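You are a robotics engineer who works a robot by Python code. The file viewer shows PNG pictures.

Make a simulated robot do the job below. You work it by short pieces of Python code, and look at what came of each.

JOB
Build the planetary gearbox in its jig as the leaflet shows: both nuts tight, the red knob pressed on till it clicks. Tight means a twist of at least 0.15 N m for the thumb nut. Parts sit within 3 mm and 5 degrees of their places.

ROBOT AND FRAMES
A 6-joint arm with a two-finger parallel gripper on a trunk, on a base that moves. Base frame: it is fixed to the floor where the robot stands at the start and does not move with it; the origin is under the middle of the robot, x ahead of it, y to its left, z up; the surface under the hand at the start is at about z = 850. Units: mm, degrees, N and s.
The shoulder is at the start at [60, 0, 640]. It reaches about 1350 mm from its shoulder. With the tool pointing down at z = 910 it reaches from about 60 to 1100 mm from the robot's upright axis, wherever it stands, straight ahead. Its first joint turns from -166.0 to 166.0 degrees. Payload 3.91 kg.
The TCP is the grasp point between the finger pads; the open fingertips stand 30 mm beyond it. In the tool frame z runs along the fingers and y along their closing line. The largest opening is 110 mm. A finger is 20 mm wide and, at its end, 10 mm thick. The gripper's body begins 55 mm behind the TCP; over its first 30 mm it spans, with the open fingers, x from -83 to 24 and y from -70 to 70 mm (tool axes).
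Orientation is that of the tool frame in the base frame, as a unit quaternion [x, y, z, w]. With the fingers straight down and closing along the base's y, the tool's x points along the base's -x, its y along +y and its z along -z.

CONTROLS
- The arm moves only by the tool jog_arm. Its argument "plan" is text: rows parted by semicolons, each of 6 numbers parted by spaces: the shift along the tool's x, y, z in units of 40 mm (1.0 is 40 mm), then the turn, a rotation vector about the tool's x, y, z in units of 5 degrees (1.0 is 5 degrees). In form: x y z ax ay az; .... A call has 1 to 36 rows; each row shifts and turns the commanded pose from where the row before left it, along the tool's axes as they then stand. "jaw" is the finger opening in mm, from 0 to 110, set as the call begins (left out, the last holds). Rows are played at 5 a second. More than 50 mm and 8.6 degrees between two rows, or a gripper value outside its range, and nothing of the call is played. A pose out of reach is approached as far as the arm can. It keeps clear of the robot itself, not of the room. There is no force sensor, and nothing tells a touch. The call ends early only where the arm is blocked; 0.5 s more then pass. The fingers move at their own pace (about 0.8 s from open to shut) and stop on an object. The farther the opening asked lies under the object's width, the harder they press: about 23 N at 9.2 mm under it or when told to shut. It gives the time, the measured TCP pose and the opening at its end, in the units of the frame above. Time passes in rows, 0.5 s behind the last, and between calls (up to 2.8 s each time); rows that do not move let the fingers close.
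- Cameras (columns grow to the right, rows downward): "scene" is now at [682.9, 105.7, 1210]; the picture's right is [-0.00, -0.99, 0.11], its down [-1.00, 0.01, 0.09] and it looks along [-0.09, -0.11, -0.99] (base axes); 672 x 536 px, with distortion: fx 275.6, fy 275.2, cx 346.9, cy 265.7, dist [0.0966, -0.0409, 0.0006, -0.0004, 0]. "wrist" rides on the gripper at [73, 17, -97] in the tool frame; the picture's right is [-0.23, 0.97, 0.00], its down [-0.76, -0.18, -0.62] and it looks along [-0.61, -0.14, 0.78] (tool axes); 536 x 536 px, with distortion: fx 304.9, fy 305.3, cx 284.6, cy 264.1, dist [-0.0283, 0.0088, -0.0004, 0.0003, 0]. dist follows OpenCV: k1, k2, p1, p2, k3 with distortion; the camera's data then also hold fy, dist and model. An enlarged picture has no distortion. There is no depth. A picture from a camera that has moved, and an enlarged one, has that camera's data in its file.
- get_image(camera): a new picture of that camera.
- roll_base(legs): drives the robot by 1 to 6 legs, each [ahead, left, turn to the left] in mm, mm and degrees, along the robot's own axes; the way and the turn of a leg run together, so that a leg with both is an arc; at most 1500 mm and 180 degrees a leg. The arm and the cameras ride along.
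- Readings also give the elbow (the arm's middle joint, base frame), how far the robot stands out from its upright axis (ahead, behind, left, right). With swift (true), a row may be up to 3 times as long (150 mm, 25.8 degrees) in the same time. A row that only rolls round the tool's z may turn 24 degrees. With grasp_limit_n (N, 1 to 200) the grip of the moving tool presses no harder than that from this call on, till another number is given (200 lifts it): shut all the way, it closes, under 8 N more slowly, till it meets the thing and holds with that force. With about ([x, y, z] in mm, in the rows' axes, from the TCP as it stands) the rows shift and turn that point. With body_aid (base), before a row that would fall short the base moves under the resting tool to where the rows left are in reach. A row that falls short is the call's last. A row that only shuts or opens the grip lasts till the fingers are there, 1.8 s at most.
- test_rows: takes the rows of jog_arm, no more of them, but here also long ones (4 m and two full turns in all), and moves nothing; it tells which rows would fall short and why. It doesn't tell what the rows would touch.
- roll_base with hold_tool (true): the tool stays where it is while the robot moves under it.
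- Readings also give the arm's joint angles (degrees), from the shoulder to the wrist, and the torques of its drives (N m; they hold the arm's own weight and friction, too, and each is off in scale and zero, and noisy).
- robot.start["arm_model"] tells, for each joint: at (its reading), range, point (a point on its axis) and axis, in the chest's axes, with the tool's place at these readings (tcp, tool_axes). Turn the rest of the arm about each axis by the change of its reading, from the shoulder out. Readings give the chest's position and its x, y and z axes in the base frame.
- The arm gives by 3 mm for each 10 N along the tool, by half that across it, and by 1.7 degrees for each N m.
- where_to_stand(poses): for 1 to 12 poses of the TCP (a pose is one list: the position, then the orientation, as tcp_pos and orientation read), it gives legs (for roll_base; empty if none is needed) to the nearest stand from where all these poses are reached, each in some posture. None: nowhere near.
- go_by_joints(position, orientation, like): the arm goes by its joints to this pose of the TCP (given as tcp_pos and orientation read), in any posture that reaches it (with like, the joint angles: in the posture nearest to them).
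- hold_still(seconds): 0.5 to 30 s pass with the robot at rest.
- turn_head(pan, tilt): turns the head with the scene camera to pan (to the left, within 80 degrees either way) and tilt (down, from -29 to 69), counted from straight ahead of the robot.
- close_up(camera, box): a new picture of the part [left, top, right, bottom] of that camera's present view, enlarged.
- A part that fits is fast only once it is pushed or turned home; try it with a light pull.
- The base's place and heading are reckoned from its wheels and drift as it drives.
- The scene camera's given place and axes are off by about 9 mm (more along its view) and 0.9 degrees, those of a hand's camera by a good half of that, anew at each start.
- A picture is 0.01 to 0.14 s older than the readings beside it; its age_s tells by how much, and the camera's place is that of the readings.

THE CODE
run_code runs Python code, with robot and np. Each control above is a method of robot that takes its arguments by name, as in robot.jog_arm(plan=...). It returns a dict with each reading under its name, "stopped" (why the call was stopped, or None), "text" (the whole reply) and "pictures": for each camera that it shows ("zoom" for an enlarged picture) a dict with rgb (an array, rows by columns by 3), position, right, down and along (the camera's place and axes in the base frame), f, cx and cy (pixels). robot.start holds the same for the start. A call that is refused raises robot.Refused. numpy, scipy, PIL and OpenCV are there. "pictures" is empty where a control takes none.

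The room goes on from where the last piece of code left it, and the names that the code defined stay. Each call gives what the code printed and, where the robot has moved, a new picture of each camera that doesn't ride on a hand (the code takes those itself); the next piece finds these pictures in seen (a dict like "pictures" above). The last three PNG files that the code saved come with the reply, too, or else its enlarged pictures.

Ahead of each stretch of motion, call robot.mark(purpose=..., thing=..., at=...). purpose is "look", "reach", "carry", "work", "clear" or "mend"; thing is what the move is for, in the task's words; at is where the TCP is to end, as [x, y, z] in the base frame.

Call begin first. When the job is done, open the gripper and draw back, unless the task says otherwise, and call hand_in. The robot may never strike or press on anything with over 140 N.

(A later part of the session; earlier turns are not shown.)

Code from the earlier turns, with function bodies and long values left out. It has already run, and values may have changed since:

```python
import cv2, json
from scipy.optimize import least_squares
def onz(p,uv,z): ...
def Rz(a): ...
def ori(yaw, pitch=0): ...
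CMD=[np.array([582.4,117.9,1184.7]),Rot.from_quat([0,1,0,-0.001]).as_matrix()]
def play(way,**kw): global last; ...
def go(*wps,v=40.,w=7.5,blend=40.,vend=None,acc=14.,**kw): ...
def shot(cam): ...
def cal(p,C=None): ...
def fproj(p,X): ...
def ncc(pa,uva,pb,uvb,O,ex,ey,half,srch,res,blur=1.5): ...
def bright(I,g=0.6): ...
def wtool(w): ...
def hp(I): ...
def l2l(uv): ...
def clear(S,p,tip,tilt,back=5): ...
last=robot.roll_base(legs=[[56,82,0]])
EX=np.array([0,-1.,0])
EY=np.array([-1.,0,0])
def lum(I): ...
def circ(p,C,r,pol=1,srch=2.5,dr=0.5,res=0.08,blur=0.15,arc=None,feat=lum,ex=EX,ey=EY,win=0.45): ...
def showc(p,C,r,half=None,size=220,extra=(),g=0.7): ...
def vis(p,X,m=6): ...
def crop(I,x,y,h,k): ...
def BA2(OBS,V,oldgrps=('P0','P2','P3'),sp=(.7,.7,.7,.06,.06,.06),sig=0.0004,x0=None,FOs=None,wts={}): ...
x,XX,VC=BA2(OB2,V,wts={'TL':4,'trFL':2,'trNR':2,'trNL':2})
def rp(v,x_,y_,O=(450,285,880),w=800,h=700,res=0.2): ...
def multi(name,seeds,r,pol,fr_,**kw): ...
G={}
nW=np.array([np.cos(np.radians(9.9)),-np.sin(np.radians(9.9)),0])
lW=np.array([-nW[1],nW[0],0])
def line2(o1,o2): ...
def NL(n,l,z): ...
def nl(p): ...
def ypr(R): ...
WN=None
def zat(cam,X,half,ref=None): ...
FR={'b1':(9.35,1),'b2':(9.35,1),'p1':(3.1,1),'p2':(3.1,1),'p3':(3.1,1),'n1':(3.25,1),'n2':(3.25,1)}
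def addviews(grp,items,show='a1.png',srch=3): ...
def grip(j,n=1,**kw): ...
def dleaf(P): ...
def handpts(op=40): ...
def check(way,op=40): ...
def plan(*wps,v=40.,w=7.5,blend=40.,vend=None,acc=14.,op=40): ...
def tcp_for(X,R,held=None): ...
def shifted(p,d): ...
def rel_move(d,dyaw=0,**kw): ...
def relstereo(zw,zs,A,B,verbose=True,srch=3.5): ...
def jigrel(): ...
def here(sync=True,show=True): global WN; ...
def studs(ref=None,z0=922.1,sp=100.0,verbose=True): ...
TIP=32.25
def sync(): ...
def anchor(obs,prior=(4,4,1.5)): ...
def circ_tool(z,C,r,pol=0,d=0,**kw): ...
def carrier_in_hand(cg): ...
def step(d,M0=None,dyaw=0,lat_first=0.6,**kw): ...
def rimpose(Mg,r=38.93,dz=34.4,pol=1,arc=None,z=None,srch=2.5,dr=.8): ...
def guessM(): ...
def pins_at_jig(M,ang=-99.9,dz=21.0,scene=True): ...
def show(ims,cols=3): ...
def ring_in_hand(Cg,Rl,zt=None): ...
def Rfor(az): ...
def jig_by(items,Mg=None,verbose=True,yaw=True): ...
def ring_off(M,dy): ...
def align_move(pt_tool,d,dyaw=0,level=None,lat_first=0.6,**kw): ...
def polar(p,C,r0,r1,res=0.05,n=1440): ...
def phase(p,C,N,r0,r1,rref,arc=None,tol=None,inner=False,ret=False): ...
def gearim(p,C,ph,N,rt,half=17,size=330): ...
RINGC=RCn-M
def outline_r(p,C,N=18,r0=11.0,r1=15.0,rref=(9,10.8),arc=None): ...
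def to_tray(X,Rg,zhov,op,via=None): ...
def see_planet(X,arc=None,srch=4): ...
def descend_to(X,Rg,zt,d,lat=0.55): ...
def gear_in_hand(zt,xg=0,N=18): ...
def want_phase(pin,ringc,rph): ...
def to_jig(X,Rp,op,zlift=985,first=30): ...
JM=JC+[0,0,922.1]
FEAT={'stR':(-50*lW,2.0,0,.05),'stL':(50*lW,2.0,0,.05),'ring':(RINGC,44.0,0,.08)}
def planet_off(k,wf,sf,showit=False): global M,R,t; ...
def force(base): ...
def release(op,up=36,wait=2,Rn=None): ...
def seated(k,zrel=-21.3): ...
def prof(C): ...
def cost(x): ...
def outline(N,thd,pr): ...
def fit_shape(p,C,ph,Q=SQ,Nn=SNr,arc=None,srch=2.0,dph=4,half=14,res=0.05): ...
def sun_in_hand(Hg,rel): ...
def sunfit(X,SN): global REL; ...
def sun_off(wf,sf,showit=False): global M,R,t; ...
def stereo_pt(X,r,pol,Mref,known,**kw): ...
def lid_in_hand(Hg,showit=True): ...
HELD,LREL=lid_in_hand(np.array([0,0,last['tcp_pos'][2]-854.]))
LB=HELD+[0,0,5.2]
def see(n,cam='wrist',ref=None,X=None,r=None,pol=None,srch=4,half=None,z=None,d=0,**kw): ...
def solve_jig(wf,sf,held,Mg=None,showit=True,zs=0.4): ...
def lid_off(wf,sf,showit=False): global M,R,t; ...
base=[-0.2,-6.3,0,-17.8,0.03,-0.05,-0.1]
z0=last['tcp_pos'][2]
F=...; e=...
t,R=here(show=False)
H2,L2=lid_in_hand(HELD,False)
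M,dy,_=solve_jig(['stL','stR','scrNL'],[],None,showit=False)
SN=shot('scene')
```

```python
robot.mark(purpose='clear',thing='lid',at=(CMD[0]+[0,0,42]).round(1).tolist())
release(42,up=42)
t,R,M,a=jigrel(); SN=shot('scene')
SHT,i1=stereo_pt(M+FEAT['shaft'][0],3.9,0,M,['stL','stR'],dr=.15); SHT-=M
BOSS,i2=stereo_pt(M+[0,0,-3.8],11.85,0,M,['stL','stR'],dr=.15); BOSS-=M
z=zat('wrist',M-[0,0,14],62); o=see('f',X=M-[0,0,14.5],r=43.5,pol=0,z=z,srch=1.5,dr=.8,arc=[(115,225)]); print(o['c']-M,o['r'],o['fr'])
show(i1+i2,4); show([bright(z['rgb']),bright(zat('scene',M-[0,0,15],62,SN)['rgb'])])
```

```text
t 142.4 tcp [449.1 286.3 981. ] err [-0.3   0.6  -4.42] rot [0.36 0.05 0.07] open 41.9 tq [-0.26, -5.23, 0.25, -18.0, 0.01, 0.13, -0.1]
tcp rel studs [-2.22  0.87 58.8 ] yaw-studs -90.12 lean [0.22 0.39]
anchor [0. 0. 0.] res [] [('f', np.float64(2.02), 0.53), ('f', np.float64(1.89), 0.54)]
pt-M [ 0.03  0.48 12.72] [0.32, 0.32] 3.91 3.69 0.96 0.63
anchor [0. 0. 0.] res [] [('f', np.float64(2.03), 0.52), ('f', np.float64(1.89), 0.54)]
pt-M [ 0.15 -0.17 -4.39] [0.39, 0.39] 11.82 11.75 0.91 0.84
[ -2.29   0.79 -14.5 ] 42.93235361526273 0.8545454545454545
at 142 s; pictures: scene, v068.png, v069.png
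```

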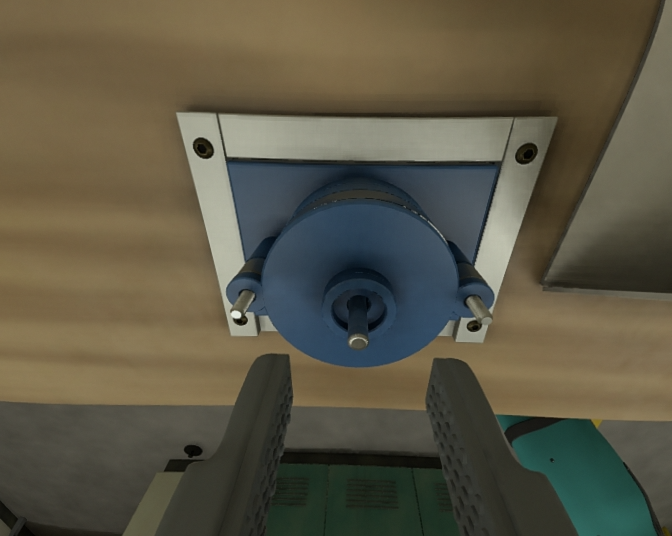

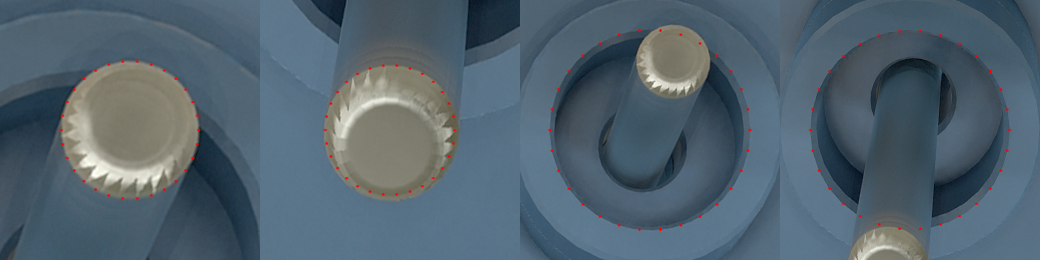

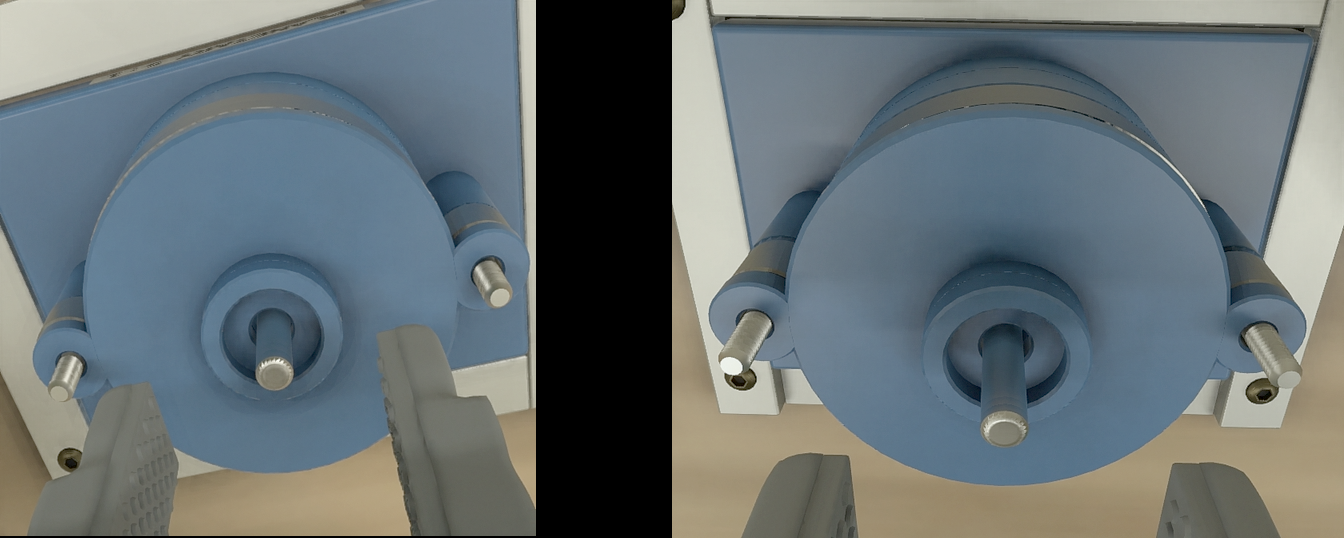

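```python
zE=[]
for s_ in (1,-1):
    o=see('f',X=M+50*s_*lW-[0,0,13.8],r=8.95,pol=0,srch=1.5,dr=.3,arc=[(60,260)] if s_>0 else [(150,330)]); zE.append(o); print(o['c']-o['X'],o['r'],o['fr'])
FEAT['shaft']=(np.array([-.42,.6,13.64]),3.9,0,.1)
Rb=ori(-9,-14)
gr=tcp_for(np.r_[G['b1'][:2],861.7]-2.2*nW,Rb,np.array([0,0,TIP])); print(gr,check([(gr+Rb[:,2]*2.25,Rb)],36))
hov=gr+[0,0,20]
way=plan((NL(570,375,1000),CMD[1]),(NL(700,290,995),ori(-9,-8)),(np.r_[hov[:2],965],Rb),(hov,Rb),blend=[70,70,40],vend=6,op=36)
robot.mark(purpose='reach',thing='second bearing',at=gr.round(1).tolist())
play(way,jaw=35); t,R=here(); SN=shot('scene')
FR['b1']=(9.35,1)
ob=[see('b1',dr=.2),see('n1')]; d=anchor(ob,prior=(4,4,1)); print('true',t+d); show([WN['rgb']]+[o['im'] for o in ob])
```

```text
[-0.38  0.37  0.  ] 9.435321045303276 0.6435643564356436
[-0.34  0.6   0.  ] 9.449155216598754 0.6483516483516484
[703.86   7.97 892.99] {'leaf': (116.7, (0, 'wcam')), 'wall': (36.6, (0, 'head')), 'forearm': (5.1, 0), 'upperarm': (46.3, 0)}
18 rows {'leaf': (72.2, (2, 'body')), 'wall': (36.0, (15, 'head')), 'forearm': (17.7, 17), 'upperarm': (48.0, 17)}
t 147.0 tcp [704.8   8.1 914.6] err [0.94 0.13 1.61] rot [-0.31 -0.04 -0.09] open 34.4 tq [-0.38, -31.44, 0.01, -16.78, 0.25, 0.32, -0.04]
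wrist-derived [701.81   7.93 916.11] yaw/lean [ -9.26 -13.82   1.9 ] | vs cmd [-2.06 -0.04  3.11]
anchor [ 4.6  -2.13 -9.68] res [-0.06 -0.69  0.05  3.84] [('b1', np.float64(9.3), 0.88), ('n1', np.float64(3.15), 0.58)]
true [706.41   5.8  906.43]
at 147 s; pictures: scene, v070.png
```

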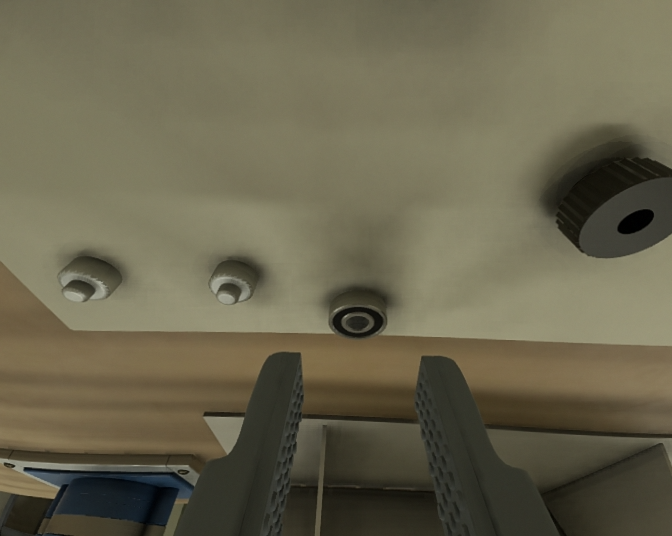

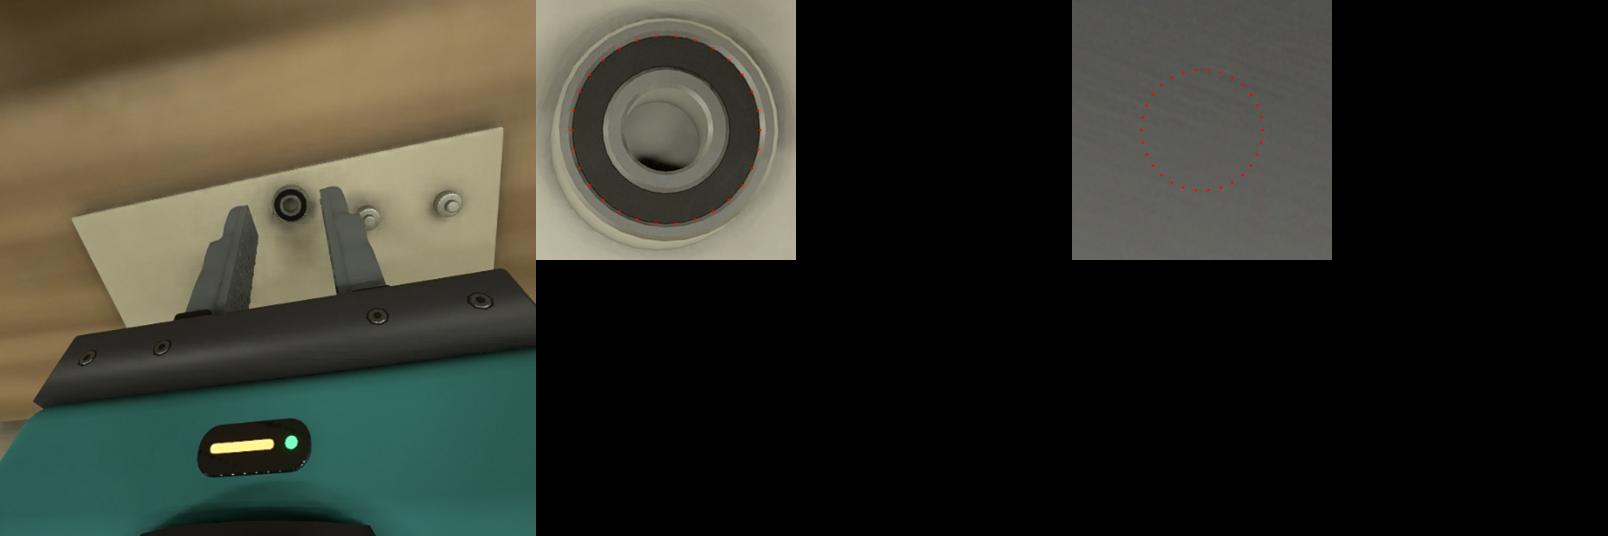

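```python
obs2=[ob[0]]
for n in ('trNR','trNL'):
    X=XX[n].copy(); X[2]=858; z=zat('wrist',X,14); p=cal(z); ref=VC['S5']
    uv,cc=ncc(ref,fproj(ref,X)[0],p,fproj(p,X)[0],X,EX,EY,6,4,.1,3); c=onz(p,uv,858); print(n,c-X,cc); obs2.append(dict(n=n,X=X,c=c,r=0,fr=cc,p=p))
d=anchor(obs2,prior=(4,4,3)); print('true',t+d)
```

```text
trNR [-2.6  -0.75  0.  ] 0.9927472472190857
trNL [-2.46  0.35  0.  ] 0.9867694973945618
anchor [ 2.64 -0.   -0.76] res [-0.08  0.16  0.06 -0.06  0.01 -0.04] [('b1', np.float64(9.3), 0.88), ('trNR', 0, 0.99), ('trNL', 0, 0.99)]
true [704.45   7.93 915.35]
at 147 s; pictures: 830_zoom.png, 831_zoom.png
```

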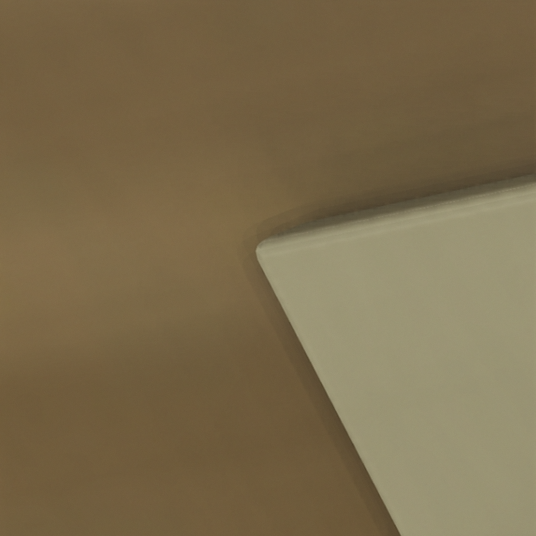

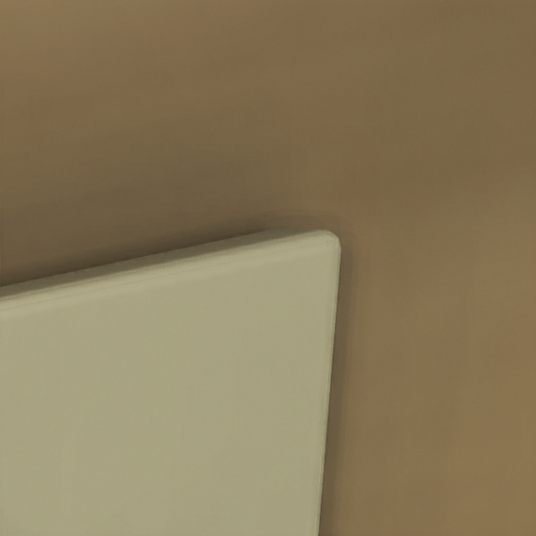

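```python
base=list(last['joint torques'])
go((gr-d+[0.3,0,8],Rb),(gr-d+[0.3,0,0],Rb),v=7,vend=3,acc=6,blend=4)
F,e=force(base)
t,R=here(); o=see('b1',dr=.2,srch=4.5); obs2=[o]
for n in ('trNR','trNL'):
    X=XX[n].copy(); X[2]=858; z=zat('wrist',X,14); p=cal(z); ref=VC['S5']
    uv,cc=ncc(ref,fproj(ref,X)[0],p,fproj(p,X)[0],X,EX,EY,6,4,.1,3); c=onz(p,uv,858); obs2.append(dict(n=n,X=X,c=c,r=0,fr=cc,p=p))
d=anchor(obs2,prior=(4,4,3)); print('true',t+d,'tips z',(t+d+R@[0,0,TIP])[2])
show([WN['rgb'],zat('scene',G['b1'],24)])
```

```text
t 148.3 tcp [704.    6.8 894.5] err [ 2.48 -1.17  0.75] rot [-0.02  0.05  0.34] open 34.4 tq [-0.43, -31.49, 0.51, -16.55, 0.02, 0.32, -0.13]
force rad/tan/up [0.1 0.5 0.2]
wrist-derived [704.44   7.85 894.01] yaw/lean [ -8.85 -13.84   2.24] | vs cmd [ 2.91 -0.13  0.26]
anchor [-0.26  0.92  0.85] res [-0.01  0.33 -0.09 -0.04  0.12 -0.1 ] [('b1', np.float64(9.24), 0.94), ('trNR', 0, 0.99), ('trNL', 0, 0.95)]
true [704.18   8.77 894.86] tips z 863.5699960023197
at 148 s; pictures: scene, v071.png
```

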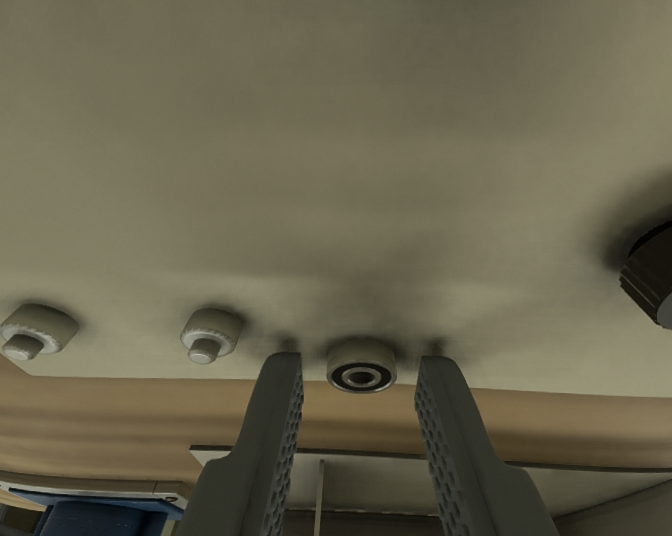

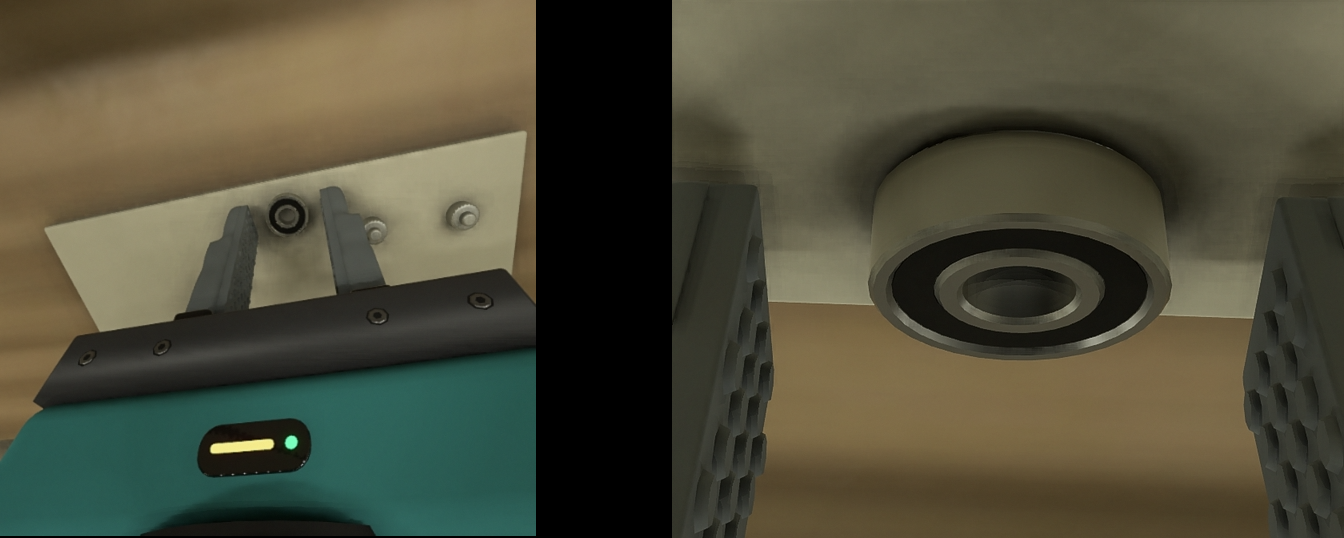

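```python
rel_move([0,0,-2.0])
F,e=force(base)
grip(0)
t,R=here(); obs2=[]
for n in ('trNR','trNL'):
    X=XX[n].copy(); X[2]=858; z=zat('wrist',X,14); p=cal(z); ref=VC['S5']
    uv,cc=ncc(ref,fproj(ref,X)[0],p,fproj(p,X)[0],X,EX,EY,6,4,.1,3); c=onz(p,uv,858); obs2.append(dict(n=n,X=X,c=c,r=0,fr=cc,p=p))
d=anchor(obs2,prior=(4,4,3)); print('true',t+d,'tips z',(t+d+R@[0,0,TIP])[2])
o=see('b1',dr=.2,srch=3,d=d); print(o['c'],o['r'],o['fr']); HELD=R.T@(o['c']-t-d); BUP=R.T@[0,0,1.]; print(HELD,BUP)
show([zat('wrist',o['c']-d,20),zat('scene',G['b1'],20)])
```

```text
t 149.1 tcp [706.    8.2 891.9] err [ 1.56  0.35 -0.11] rot [-0.13 -0.07  0.2 ] open 34.4 tq [0.0, -32.21, 0.29, -16.47, -0.04, 0.29, -0.09]
force rad/tan/up [ 0.4  1.  -0.2]
t 149.7 tcp [705.9   8.  891.7] err [ 1.46  0.15 -0.31] rot [-0.12  0.04  0.2 ] open 20.9 tq [0.16, -31.46, 0.61, -17.05, 0.11, 0.44, -0.09]
wrist-derived [704.71   6.9  891.59] yaw/lean [ -8.75 -13.98   2.25] | vs cmd [ 0.27 -0.95 -0.42]
anchor [ 0.18 -0.22 -0.87] res [ 0.2  -0.02 -0.2   0.02] [('trNR', 0, 0.99), ('trNL', 0, 0.73)]
true [704.89   6.68 890.73] tips z 859.4567680285791
[697.93   7.79 865.02] 9.212361249231801 0.9
[ 0.55 -0.01 26.65] [ 0.24  0.   -0.97]
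at 150 s; pictures: scene, v072.png
```

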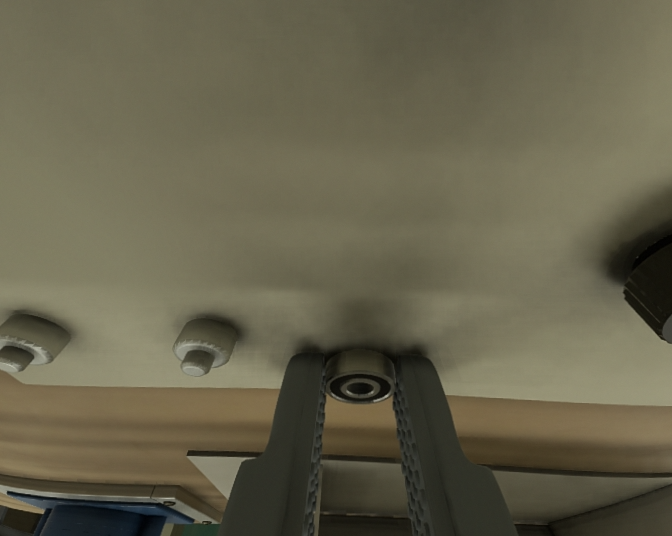

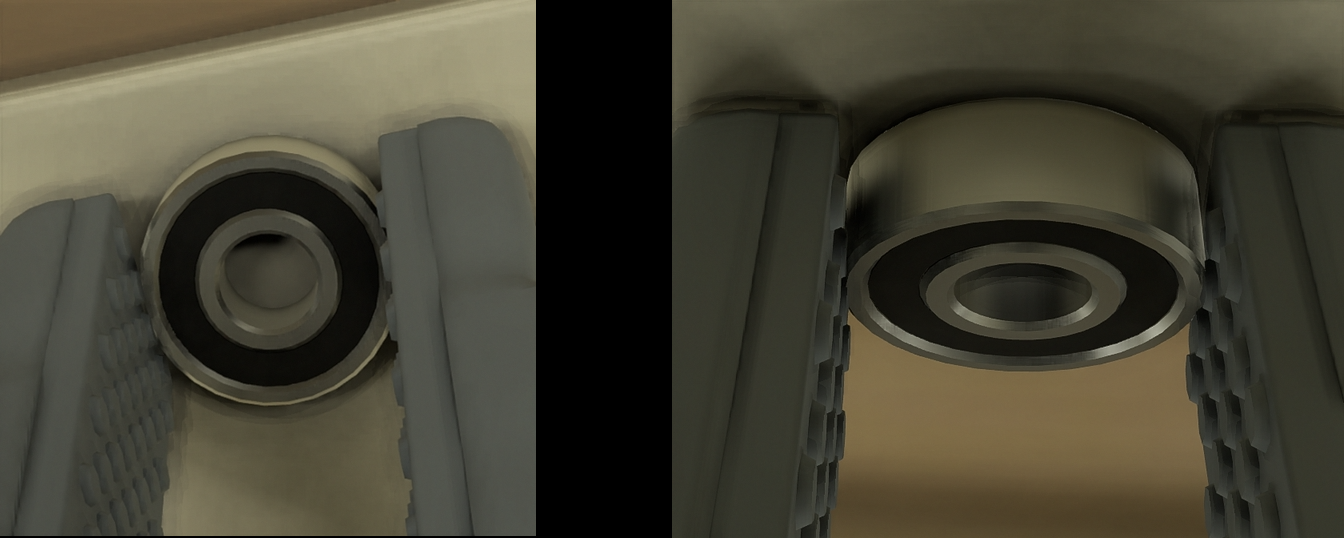

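```python
def bearing_in_hand(Hg):
    t,R=wtool(WN); o=see('b1',X=t+R@Hg,dr=.25,srch=2.5); O=o['p']['position']; c=O+(o['c']-O)*9.32/o['r']; H=R.T@(c-t); print('bearing',H,round(o['r'],3),round(o['fr'],2)); return H,o
HELD,_=bearing_in_hand(HELD); BB=HELD-BUP*7
Rp=CMD[1].copy(); hov=tcp_for(JM+[-.4,.5,14.6+5],Rp,BB)
n_,l_,_=nl(CMD[0])
way=plan((np.r_[CMD[0][:2],985],Rp),(NL(690,300,1000),Rp),(NL(570,375,1005),Rp),(np.r_[hov[:2],1005],Rp),(hov,Rp),blend=[50,70,60,22],vend=7,acc=11,op=22)
robot.mark(purpose='carry',thing='second bearing',at=(hov-[0,0,24]).round(1).tolist())
play(way)
def bearing_off():
    global t,R,M
    t,R,M,a=jigrel(); H,o=bearing_in_hand(HELD); bot=t+R@(H-BUP*7); off=M+[-.42,.6,14.6]-bot; print('shaft top - bearing bottom',off,'up',np.degrees((R@BUP)[:2])); return off,o
off,o=bearing_off(); show([bright(zat('wrist',t+R@BB,20)['rgb']),bright(zat('scene',t+R@BB,20)['rgb'])])
```

```text
bearing [-0.38 -0.24 28.36] 9.203 0.92
19 rows {'leaf': (69.7, (18, 'body')), 'wall': (34.7, (0, 'head')), 'forearm': (10.0, 0), 'upperarm': (46.2, 0)}
t 154.2 tcp [458.2 284.8 974. ] err [ 1.44  1.05 -2.29] rot [-0.16 -0.09  0.11] open 20.9 tq [-0.1, -9.73, 0.67, -16.79, 0.3, 0.33, -0.1]
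tcp rel studs [ 7.76  0.59 52.15] yaw-studs -88.93 lean [-14.02   2.22]
bearing [-0.35 -0.21 28.18] 9.331 0.92
shaft top - bearing bottom [-1.65 -0.82 -3.14] up [0.04 0.04]
at 154 s; pictures: scene, v073.png
```

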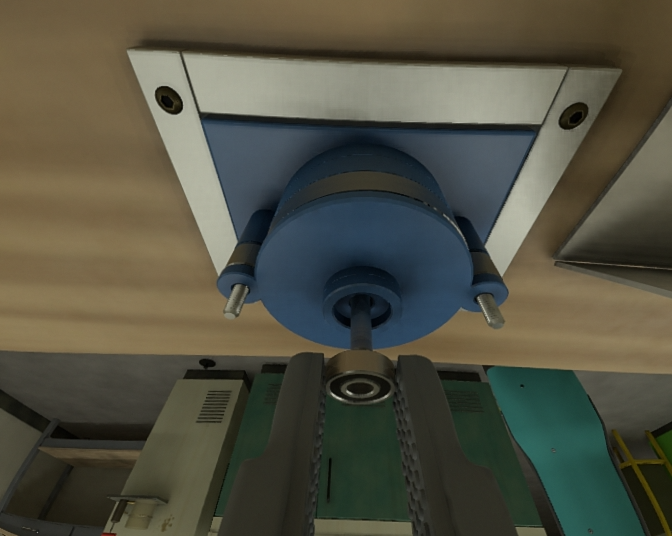

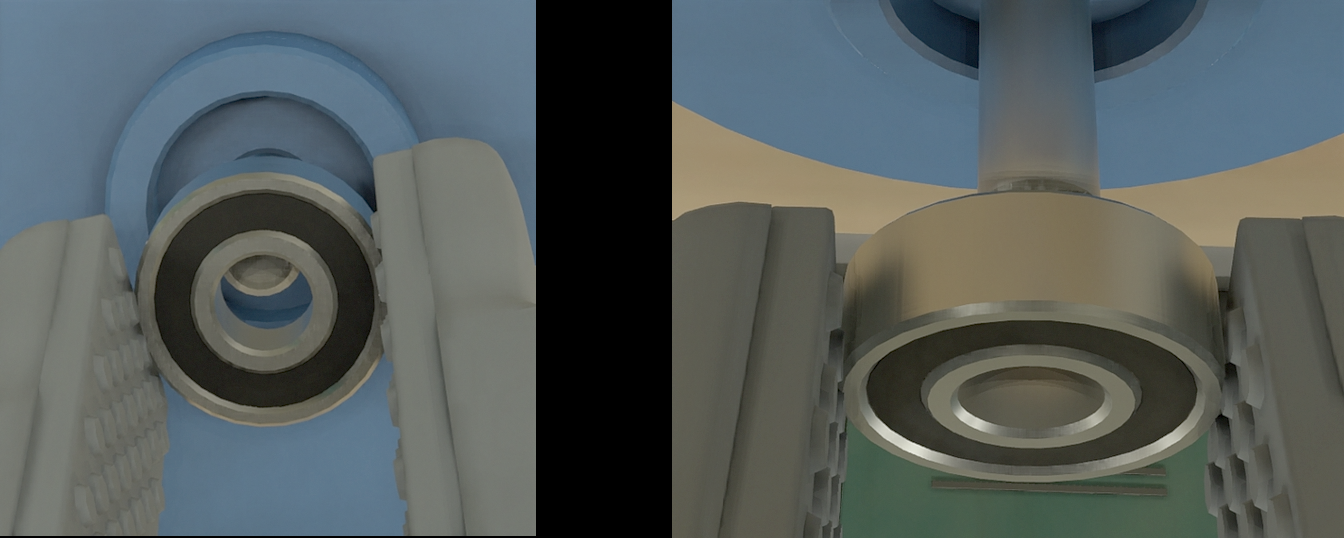

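```python
o=see('f',X=M+FEAT['shaft'][0],r=3.9,pol=0,srch=1.2,dr=0,arc=[(-60,45)]); print(o['c']-o['X'],o['fr'])
HELD=np.array([-.36,-.22,28.25]); BB=HELD-BUP*7
align_move(BB,[off[0]*.9,off[1]*.9,off[2]+0.8],0,None,v=3)
off,o=bearing_off(); o=see('f',X=M+FEAT['shaft'][0],r=3.9,pol=0,srch=1.2,dr=0,arc=[(-70,55)]); print(o['c']-o['X'],o['fr'])
show([bright(zat('wrist',t+R@BB,20)['rgb']),o['im']])
```

```text
[0.03 0.41 0.  ] 0.9811320754716981
t 155.0 tcp [456.4 284.5 973. ] err [ 0.37 -1.17 -0.33] rot [-0.13 -0.14  0.12] open 20.9 tq [0.02, -10.21, 0.1, -17.19, 0.21, 0.34, -0.08]
tcp rel studs [ 5.65  0.   50.01] yaw-studs -88.92 lean [-13.89   2.2 ]
bearing [-0.4  -0.25 28.3 ] 9.316 0.92
shaft top - bearing bottom [ 0.37 -0.18 -0.86] up [-0.09  0.07]
[ 0.62 -0.25  0.  ] 0.9841269841269841
at 155 s; pictures: scene, v074.png
```

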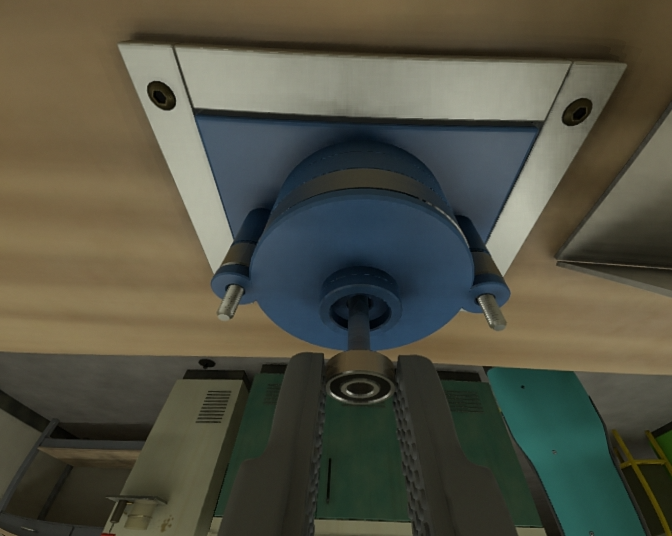

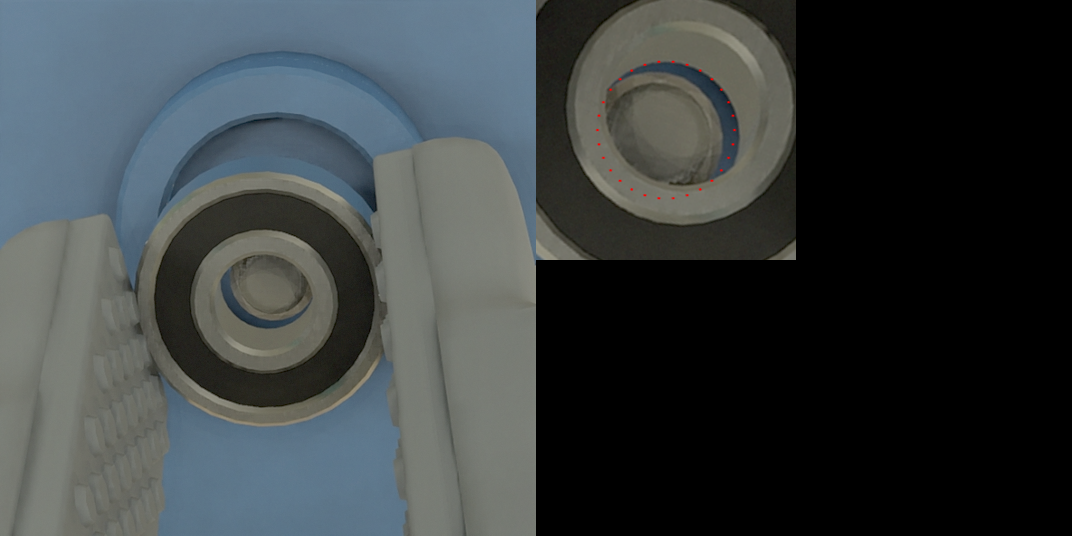

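```python
import inspect
base=list(last['joint torques'])
robot.mark(purpose='carry',thing='second bearing',at=[456.7,284.5,953])
align_move(BB,[0.35,0.0,-5.0],lat_first=0.15,v=4)
force(base)
off,o=bearing_off()
X=M+[-.4,.6,10]
show([bright(zat('wrist',X,28)['rgb']),bright(zat('scene',X,28)['rgb'])],2)
```

```text
t 155.9 tcp [458.6 284.4 967. ] err [ 2.7   0.18 -0.09] rot [-0.1  -0.01  0.18] open 20.9 tq [-0.59, -9.91, 0.37, -16.19, 0.22, 0.25, -0.03]
force rad/tan/up [-0.1 -0.5  1.7]
tcp rel studs [ 6.22 -0.25 45.32] yaw-studs -88.92 lean [-13.98   2.22]
bearing [-0.38 -0.24 28.28] 9.318 0.92
shaft top - bearing bottom [-0.14  0.06  3.8 ] up [-0.    0.03]
at 156 s; pictures: scene, v075.png
```

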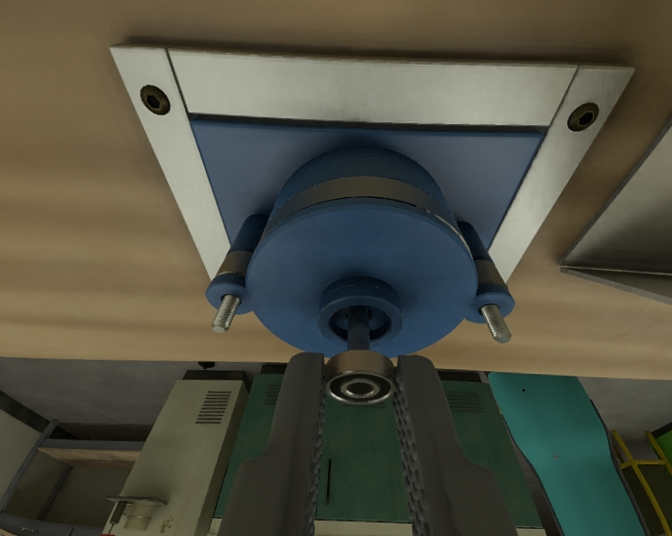

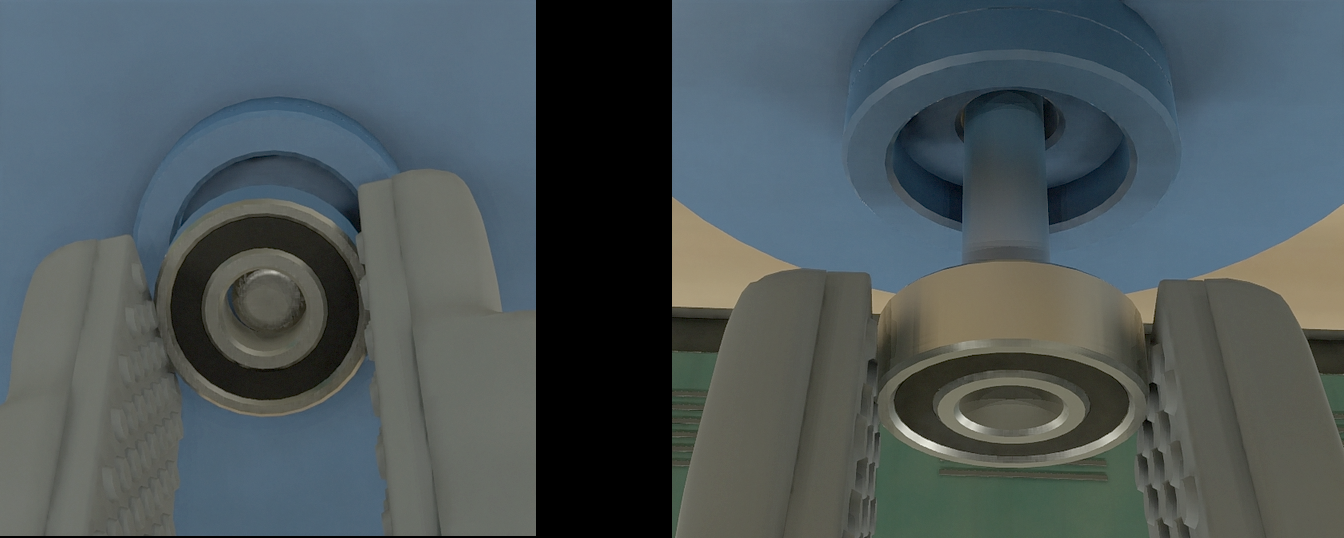

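```python
print(R@BB, [ (R@[x,y,TIP]).round(2) for x in(-10,10) for y in (-11,11,-16,16)])
align_move(BB,[0.0,0.0,-14.8],lat_first=0.5,v=6,vend=2)
force(base)
off,o=bearing_off()
X=M+[-.4,.6,0]
show([bright(zat('wrist',X,28)['rgb']),bright(zat('scene',X,28)['rgb'])],2)
```

```text
[ -6.51   0.82 -34.48] [array([  0.12, -11.09, -33.73]), array([  3.47,  10.65, -33.7 ]), array([ -0.64, -16.04, -33.74]), array([  4.23,  15.59, -33.69]), array([-19.05,  -8.15, -28.84]), array([-15.7 ,  13.59, -28.81]), array([-19.81, -13.09, -28.85]), array([-14.94,  18.53, -28.8 ])]
t 157.0 tcp [456.8 285.  952.6] err [0.08 0.54 0.2 ] rot [-0.13 -0.09  0.09] open 20.9 tq [-1.01, -9.3, 0.24, -17.49, 0.24, 0.34, -0.06]
force rad/tan/up [-0.5 -0.9  0.2]
tcp rel studs [ 5.89  0.47 31.36] yaw-studs -88.96 lean [-13.98   2.24]
bearing [-0.31 -0.23 28.16] 9.326 0.81
shaft top - bearing bottom [ 0.23 -0.69 17.62] up [0.   0.04]
at 157 s; pictures: scene, v076.png
```

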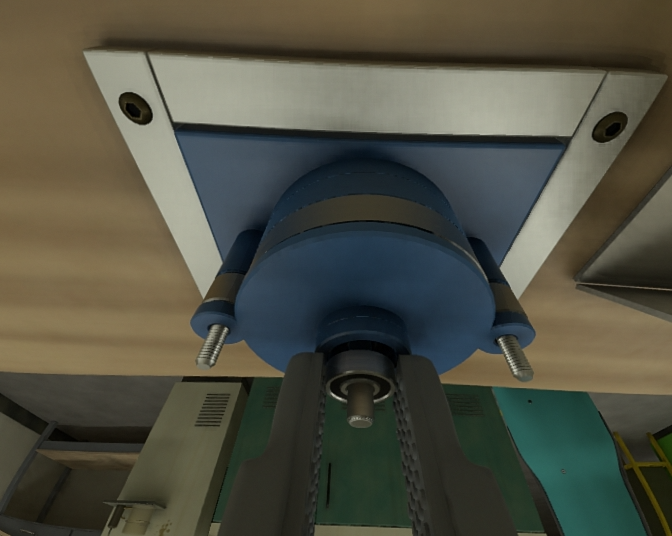

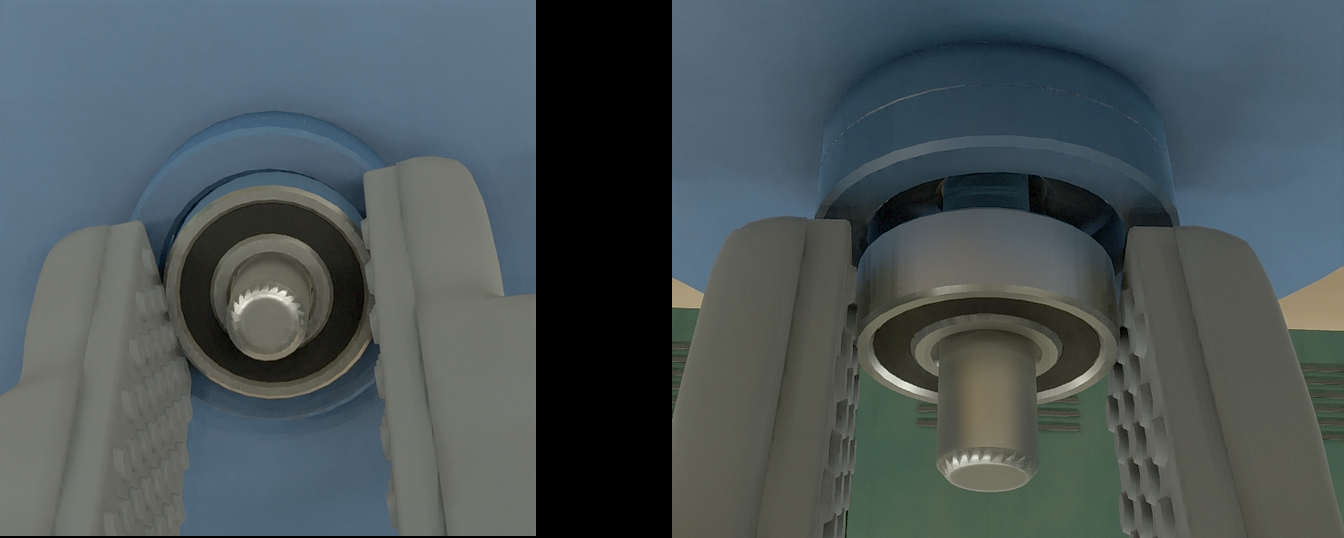

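```python
SN=shot('scene')
ds=anchor([see('f','scene',SN,X=M+FEAT[n][0],r=FEAT[n][1],pol=FEAT[n][2],srch=4.5,dr=.15) for n in ['stR','stL','scrFL','scrFR']],prior=(4,4,2))
zs=shifted(zat('scene',M+[0,0,-2],26,SN),ds)
I=np.ascontiguousarray(bright(zs['rgb'])); I=cv2.resize(I,None,fx=2,fy=2,interpolation=cv2.INTER_CUBIC)
def drawc(I,p,C,r,col,k=2,a0=0,a1=360):
    a=np.radians(np.arange(a0,a1,6.)); uv=fproj(p,np.asarray(C,float)+r*np.c_[np.cos(a),np.sin(a),0*a])
    for u in uv: cv2.circle(I,(int(round((u[0]+.5)*k)),int(round((u[1]+.5)*k))),1,col,-1)
bot=t+R@BB
drawc(I,zs,M+[-.2,0,-3.7],15.2,(255,0,0)); drawc(I,zs,M+[-.2,0,-3.7],11.9,(255,0,0)); drawc(I,zs,bot+[0,0,.3],11,(0,255,0)); drawc(I,zs,M+[-.2,0,-13.7],16,(255,255,0))
drawc(I,zs,M+[-.4,.6,14.6],3.1,(255,0,255))
show([I],1)
```

```text
anchor [-1.12  0.17  1.07] res [-0.01  0.3   0.09 -0.02 -0.06 -0.16] [('f', np.float64(1.94), 0.73), ('f', np.float64(2.06), 0.28), ('f', np.float64(5.1), 0.88), ('f', np.float64(5.0), 0.67)]
at 157 s; pictures: v077.png
```

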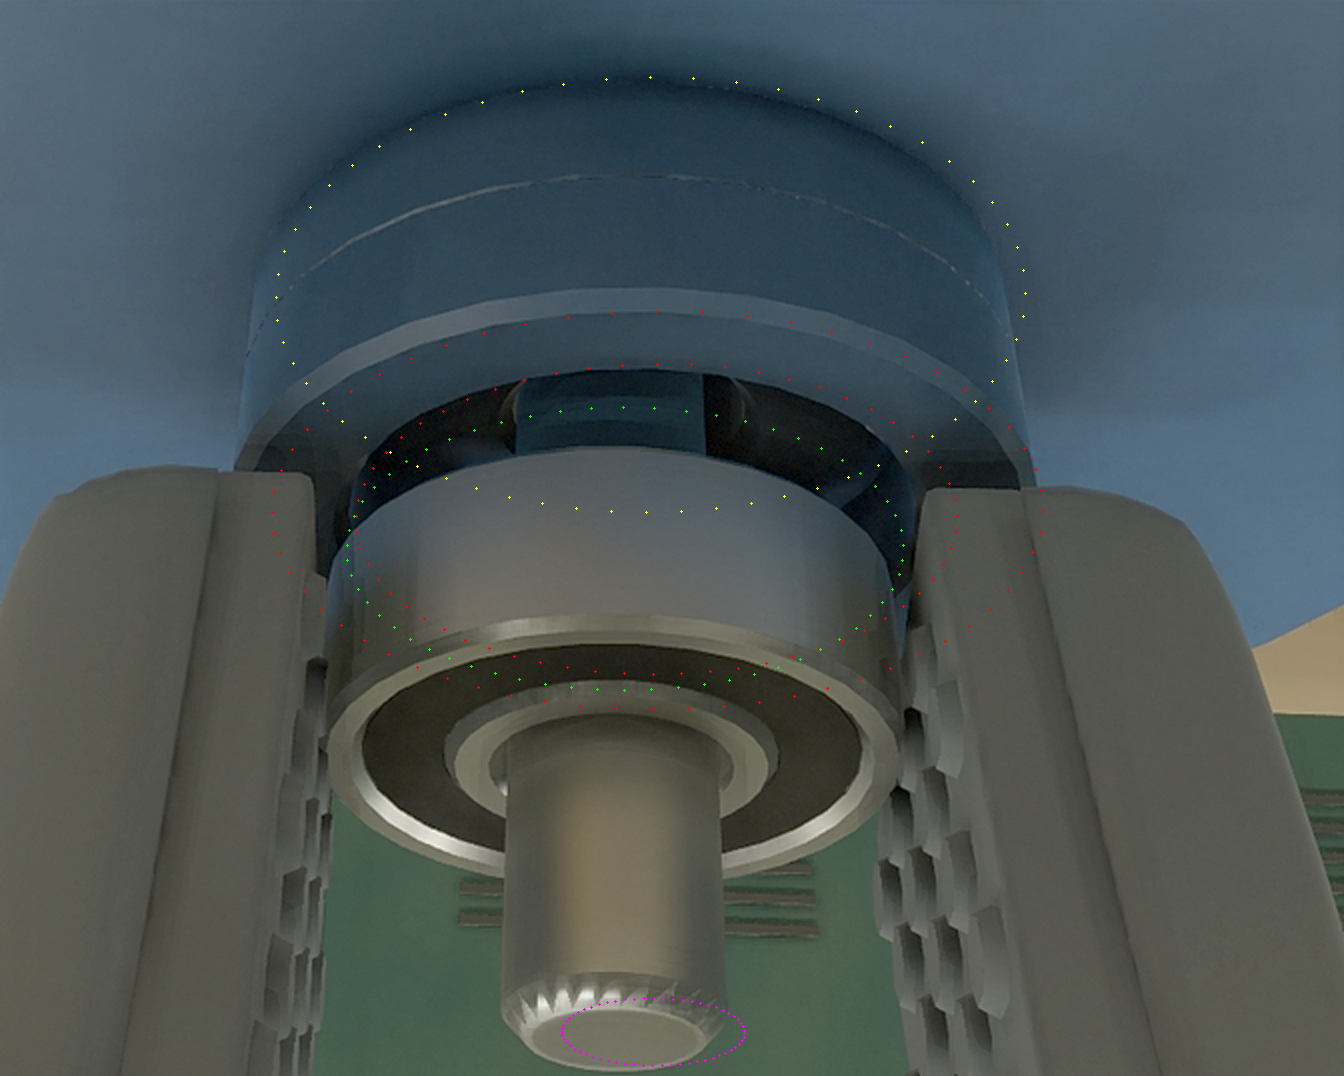

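```python
align_move(BB,[-0.1,-0.45,-2.6],lat_first=0.3,v=3,vend=2)
force(base)
off,o=bearing_off()
X=M+[-.4,.6,-2]
show([bright(zat('wrist',X,26)['rgb']),bright(zat('scene',X,26)['rgb'])],2)
```

```text
t 157.7 tcp [458.6 285.1 949.8] err [ 3.64  1.51 -1.21] rot [-0.13 -0.21  0.22] open 20.9 tq [0.56, -7.95, 0.28, -14.38, -0.3, 0.53, -0.09]
force rad/tan/up [0.6 2.  5.4]
tcp rel studs [ 6.05  0.6  29.38] yaw-studs -88.92 lean [-13.76   2.24]
bearing [-0.31 -0.22 28.14] 9.327 0.81
shaft top - bearing bottom [-0.06 -0.83 19.61] up [-0.22  0.03]
at 158 s; pictures: scene, v078.png
```

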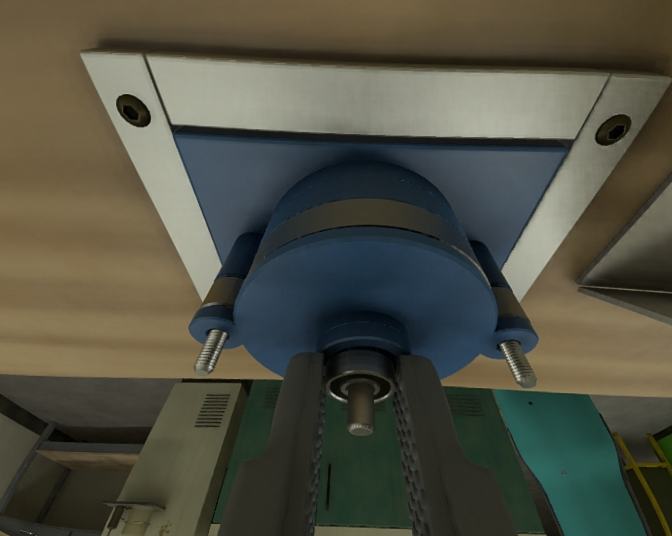

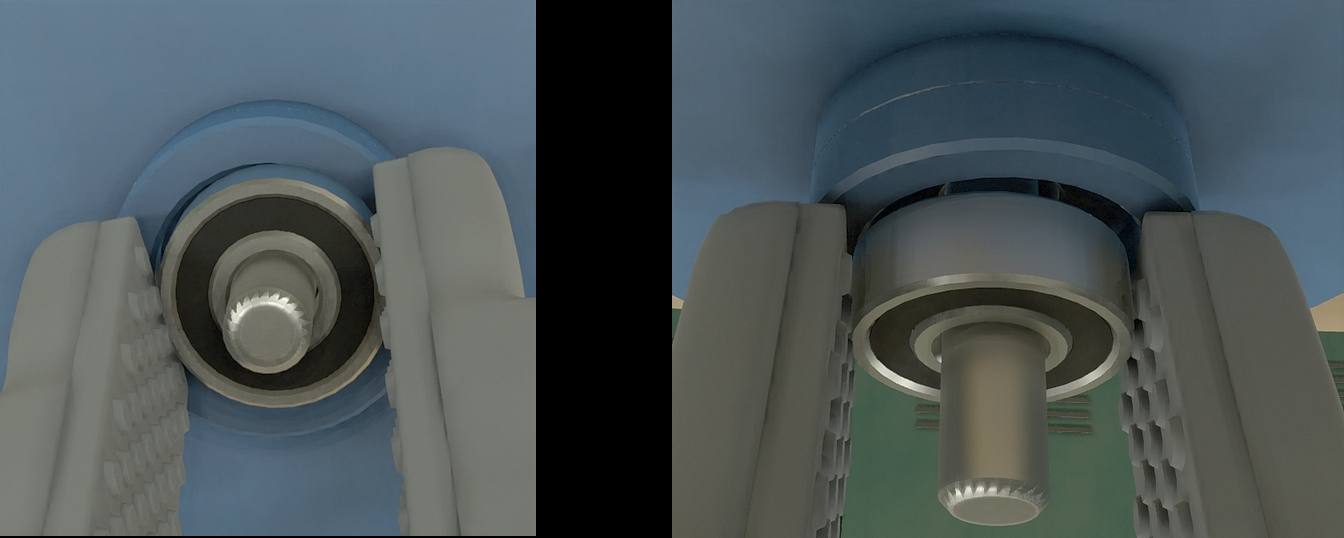

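```python
align_move(BB,[-0.1,-0.8,0.2],lat_first=0.9,v=3,vend=2)
force(base)
off,o=bearing_off()
X=M+[-.4,.6,-2]
show([bright(zat('wrist',X,22)['rgb']),bright(zat('scene',X,22)['rgb'])],2)
```

```text
t 158.1 tcp [457.4 284.4 951.6] err [ 1.69  0.63 -1.38] rot [-0.14  0.01  0.18] open 20.9 tq [-0.52, -7.97, 0.25, -14.53, -0.24, 0.44, -0.06]
force rad/tan/up [0.3 1.  5.3]
tcp rel studs [ 5.89 -0.19 29.34] yaw-studs -88.97 lean [-13.8    2.14]
bearing [-0.3  -0.22 28.13] 9.328 0.79
shaft top - bearing bottom [ 0.13  0.02 19.64] up [-0.17  0.12]
at 158 s; pictures: scene, v079.png
```

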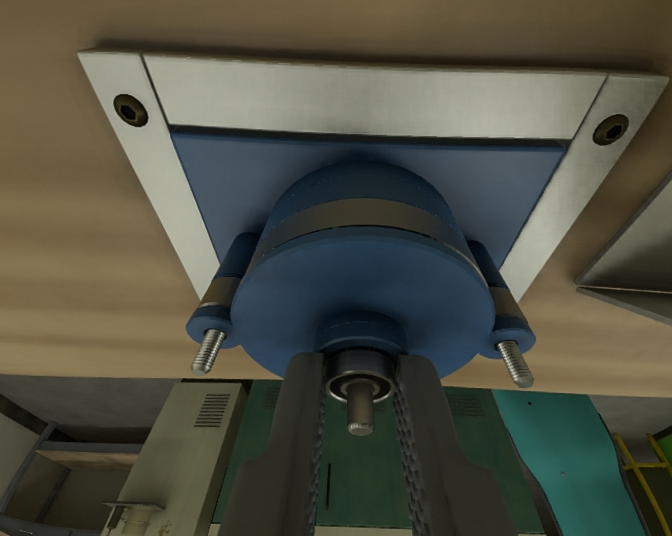

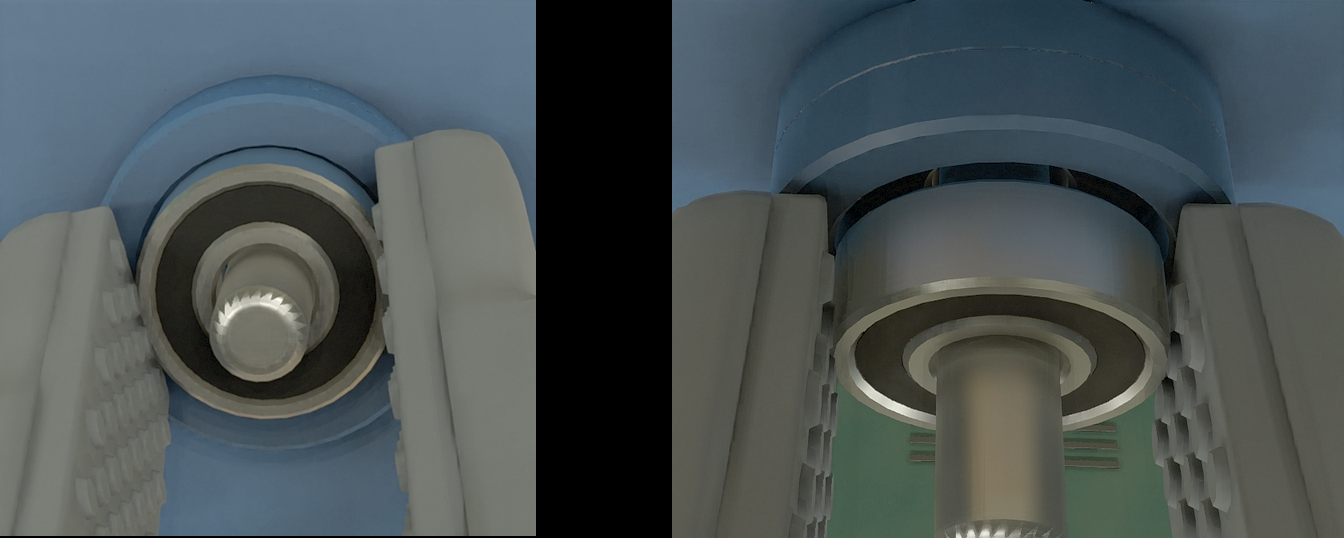

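```python
robot.mark(purpose='clear',thing='second bearing',at=[457,284.4,988])
release(34,up=36,wait=3)
t,R,M,a=jigrel()
X=M+[-.4,.6,-2]
show([bright(zat('wrist',X,26)['rgb']),bright(zat('scene',X,26)['rgb'])],2)
```

```text
t 160.2 tcp [456.7 283.8 984.8] err [ 0.47  0.18 -3.28] rot [-0.15  0.09  0.16] open 33.8 tq [0.29, -8.57, -0.02, -17.16, 0.37, 0.36, -0.21]
tcp rel studs [ 5.7  -1.7  63.06] yaw-studs -88.86 lean [-13.98   2.19]
at 160 s; pictures: scene, v080.png
```

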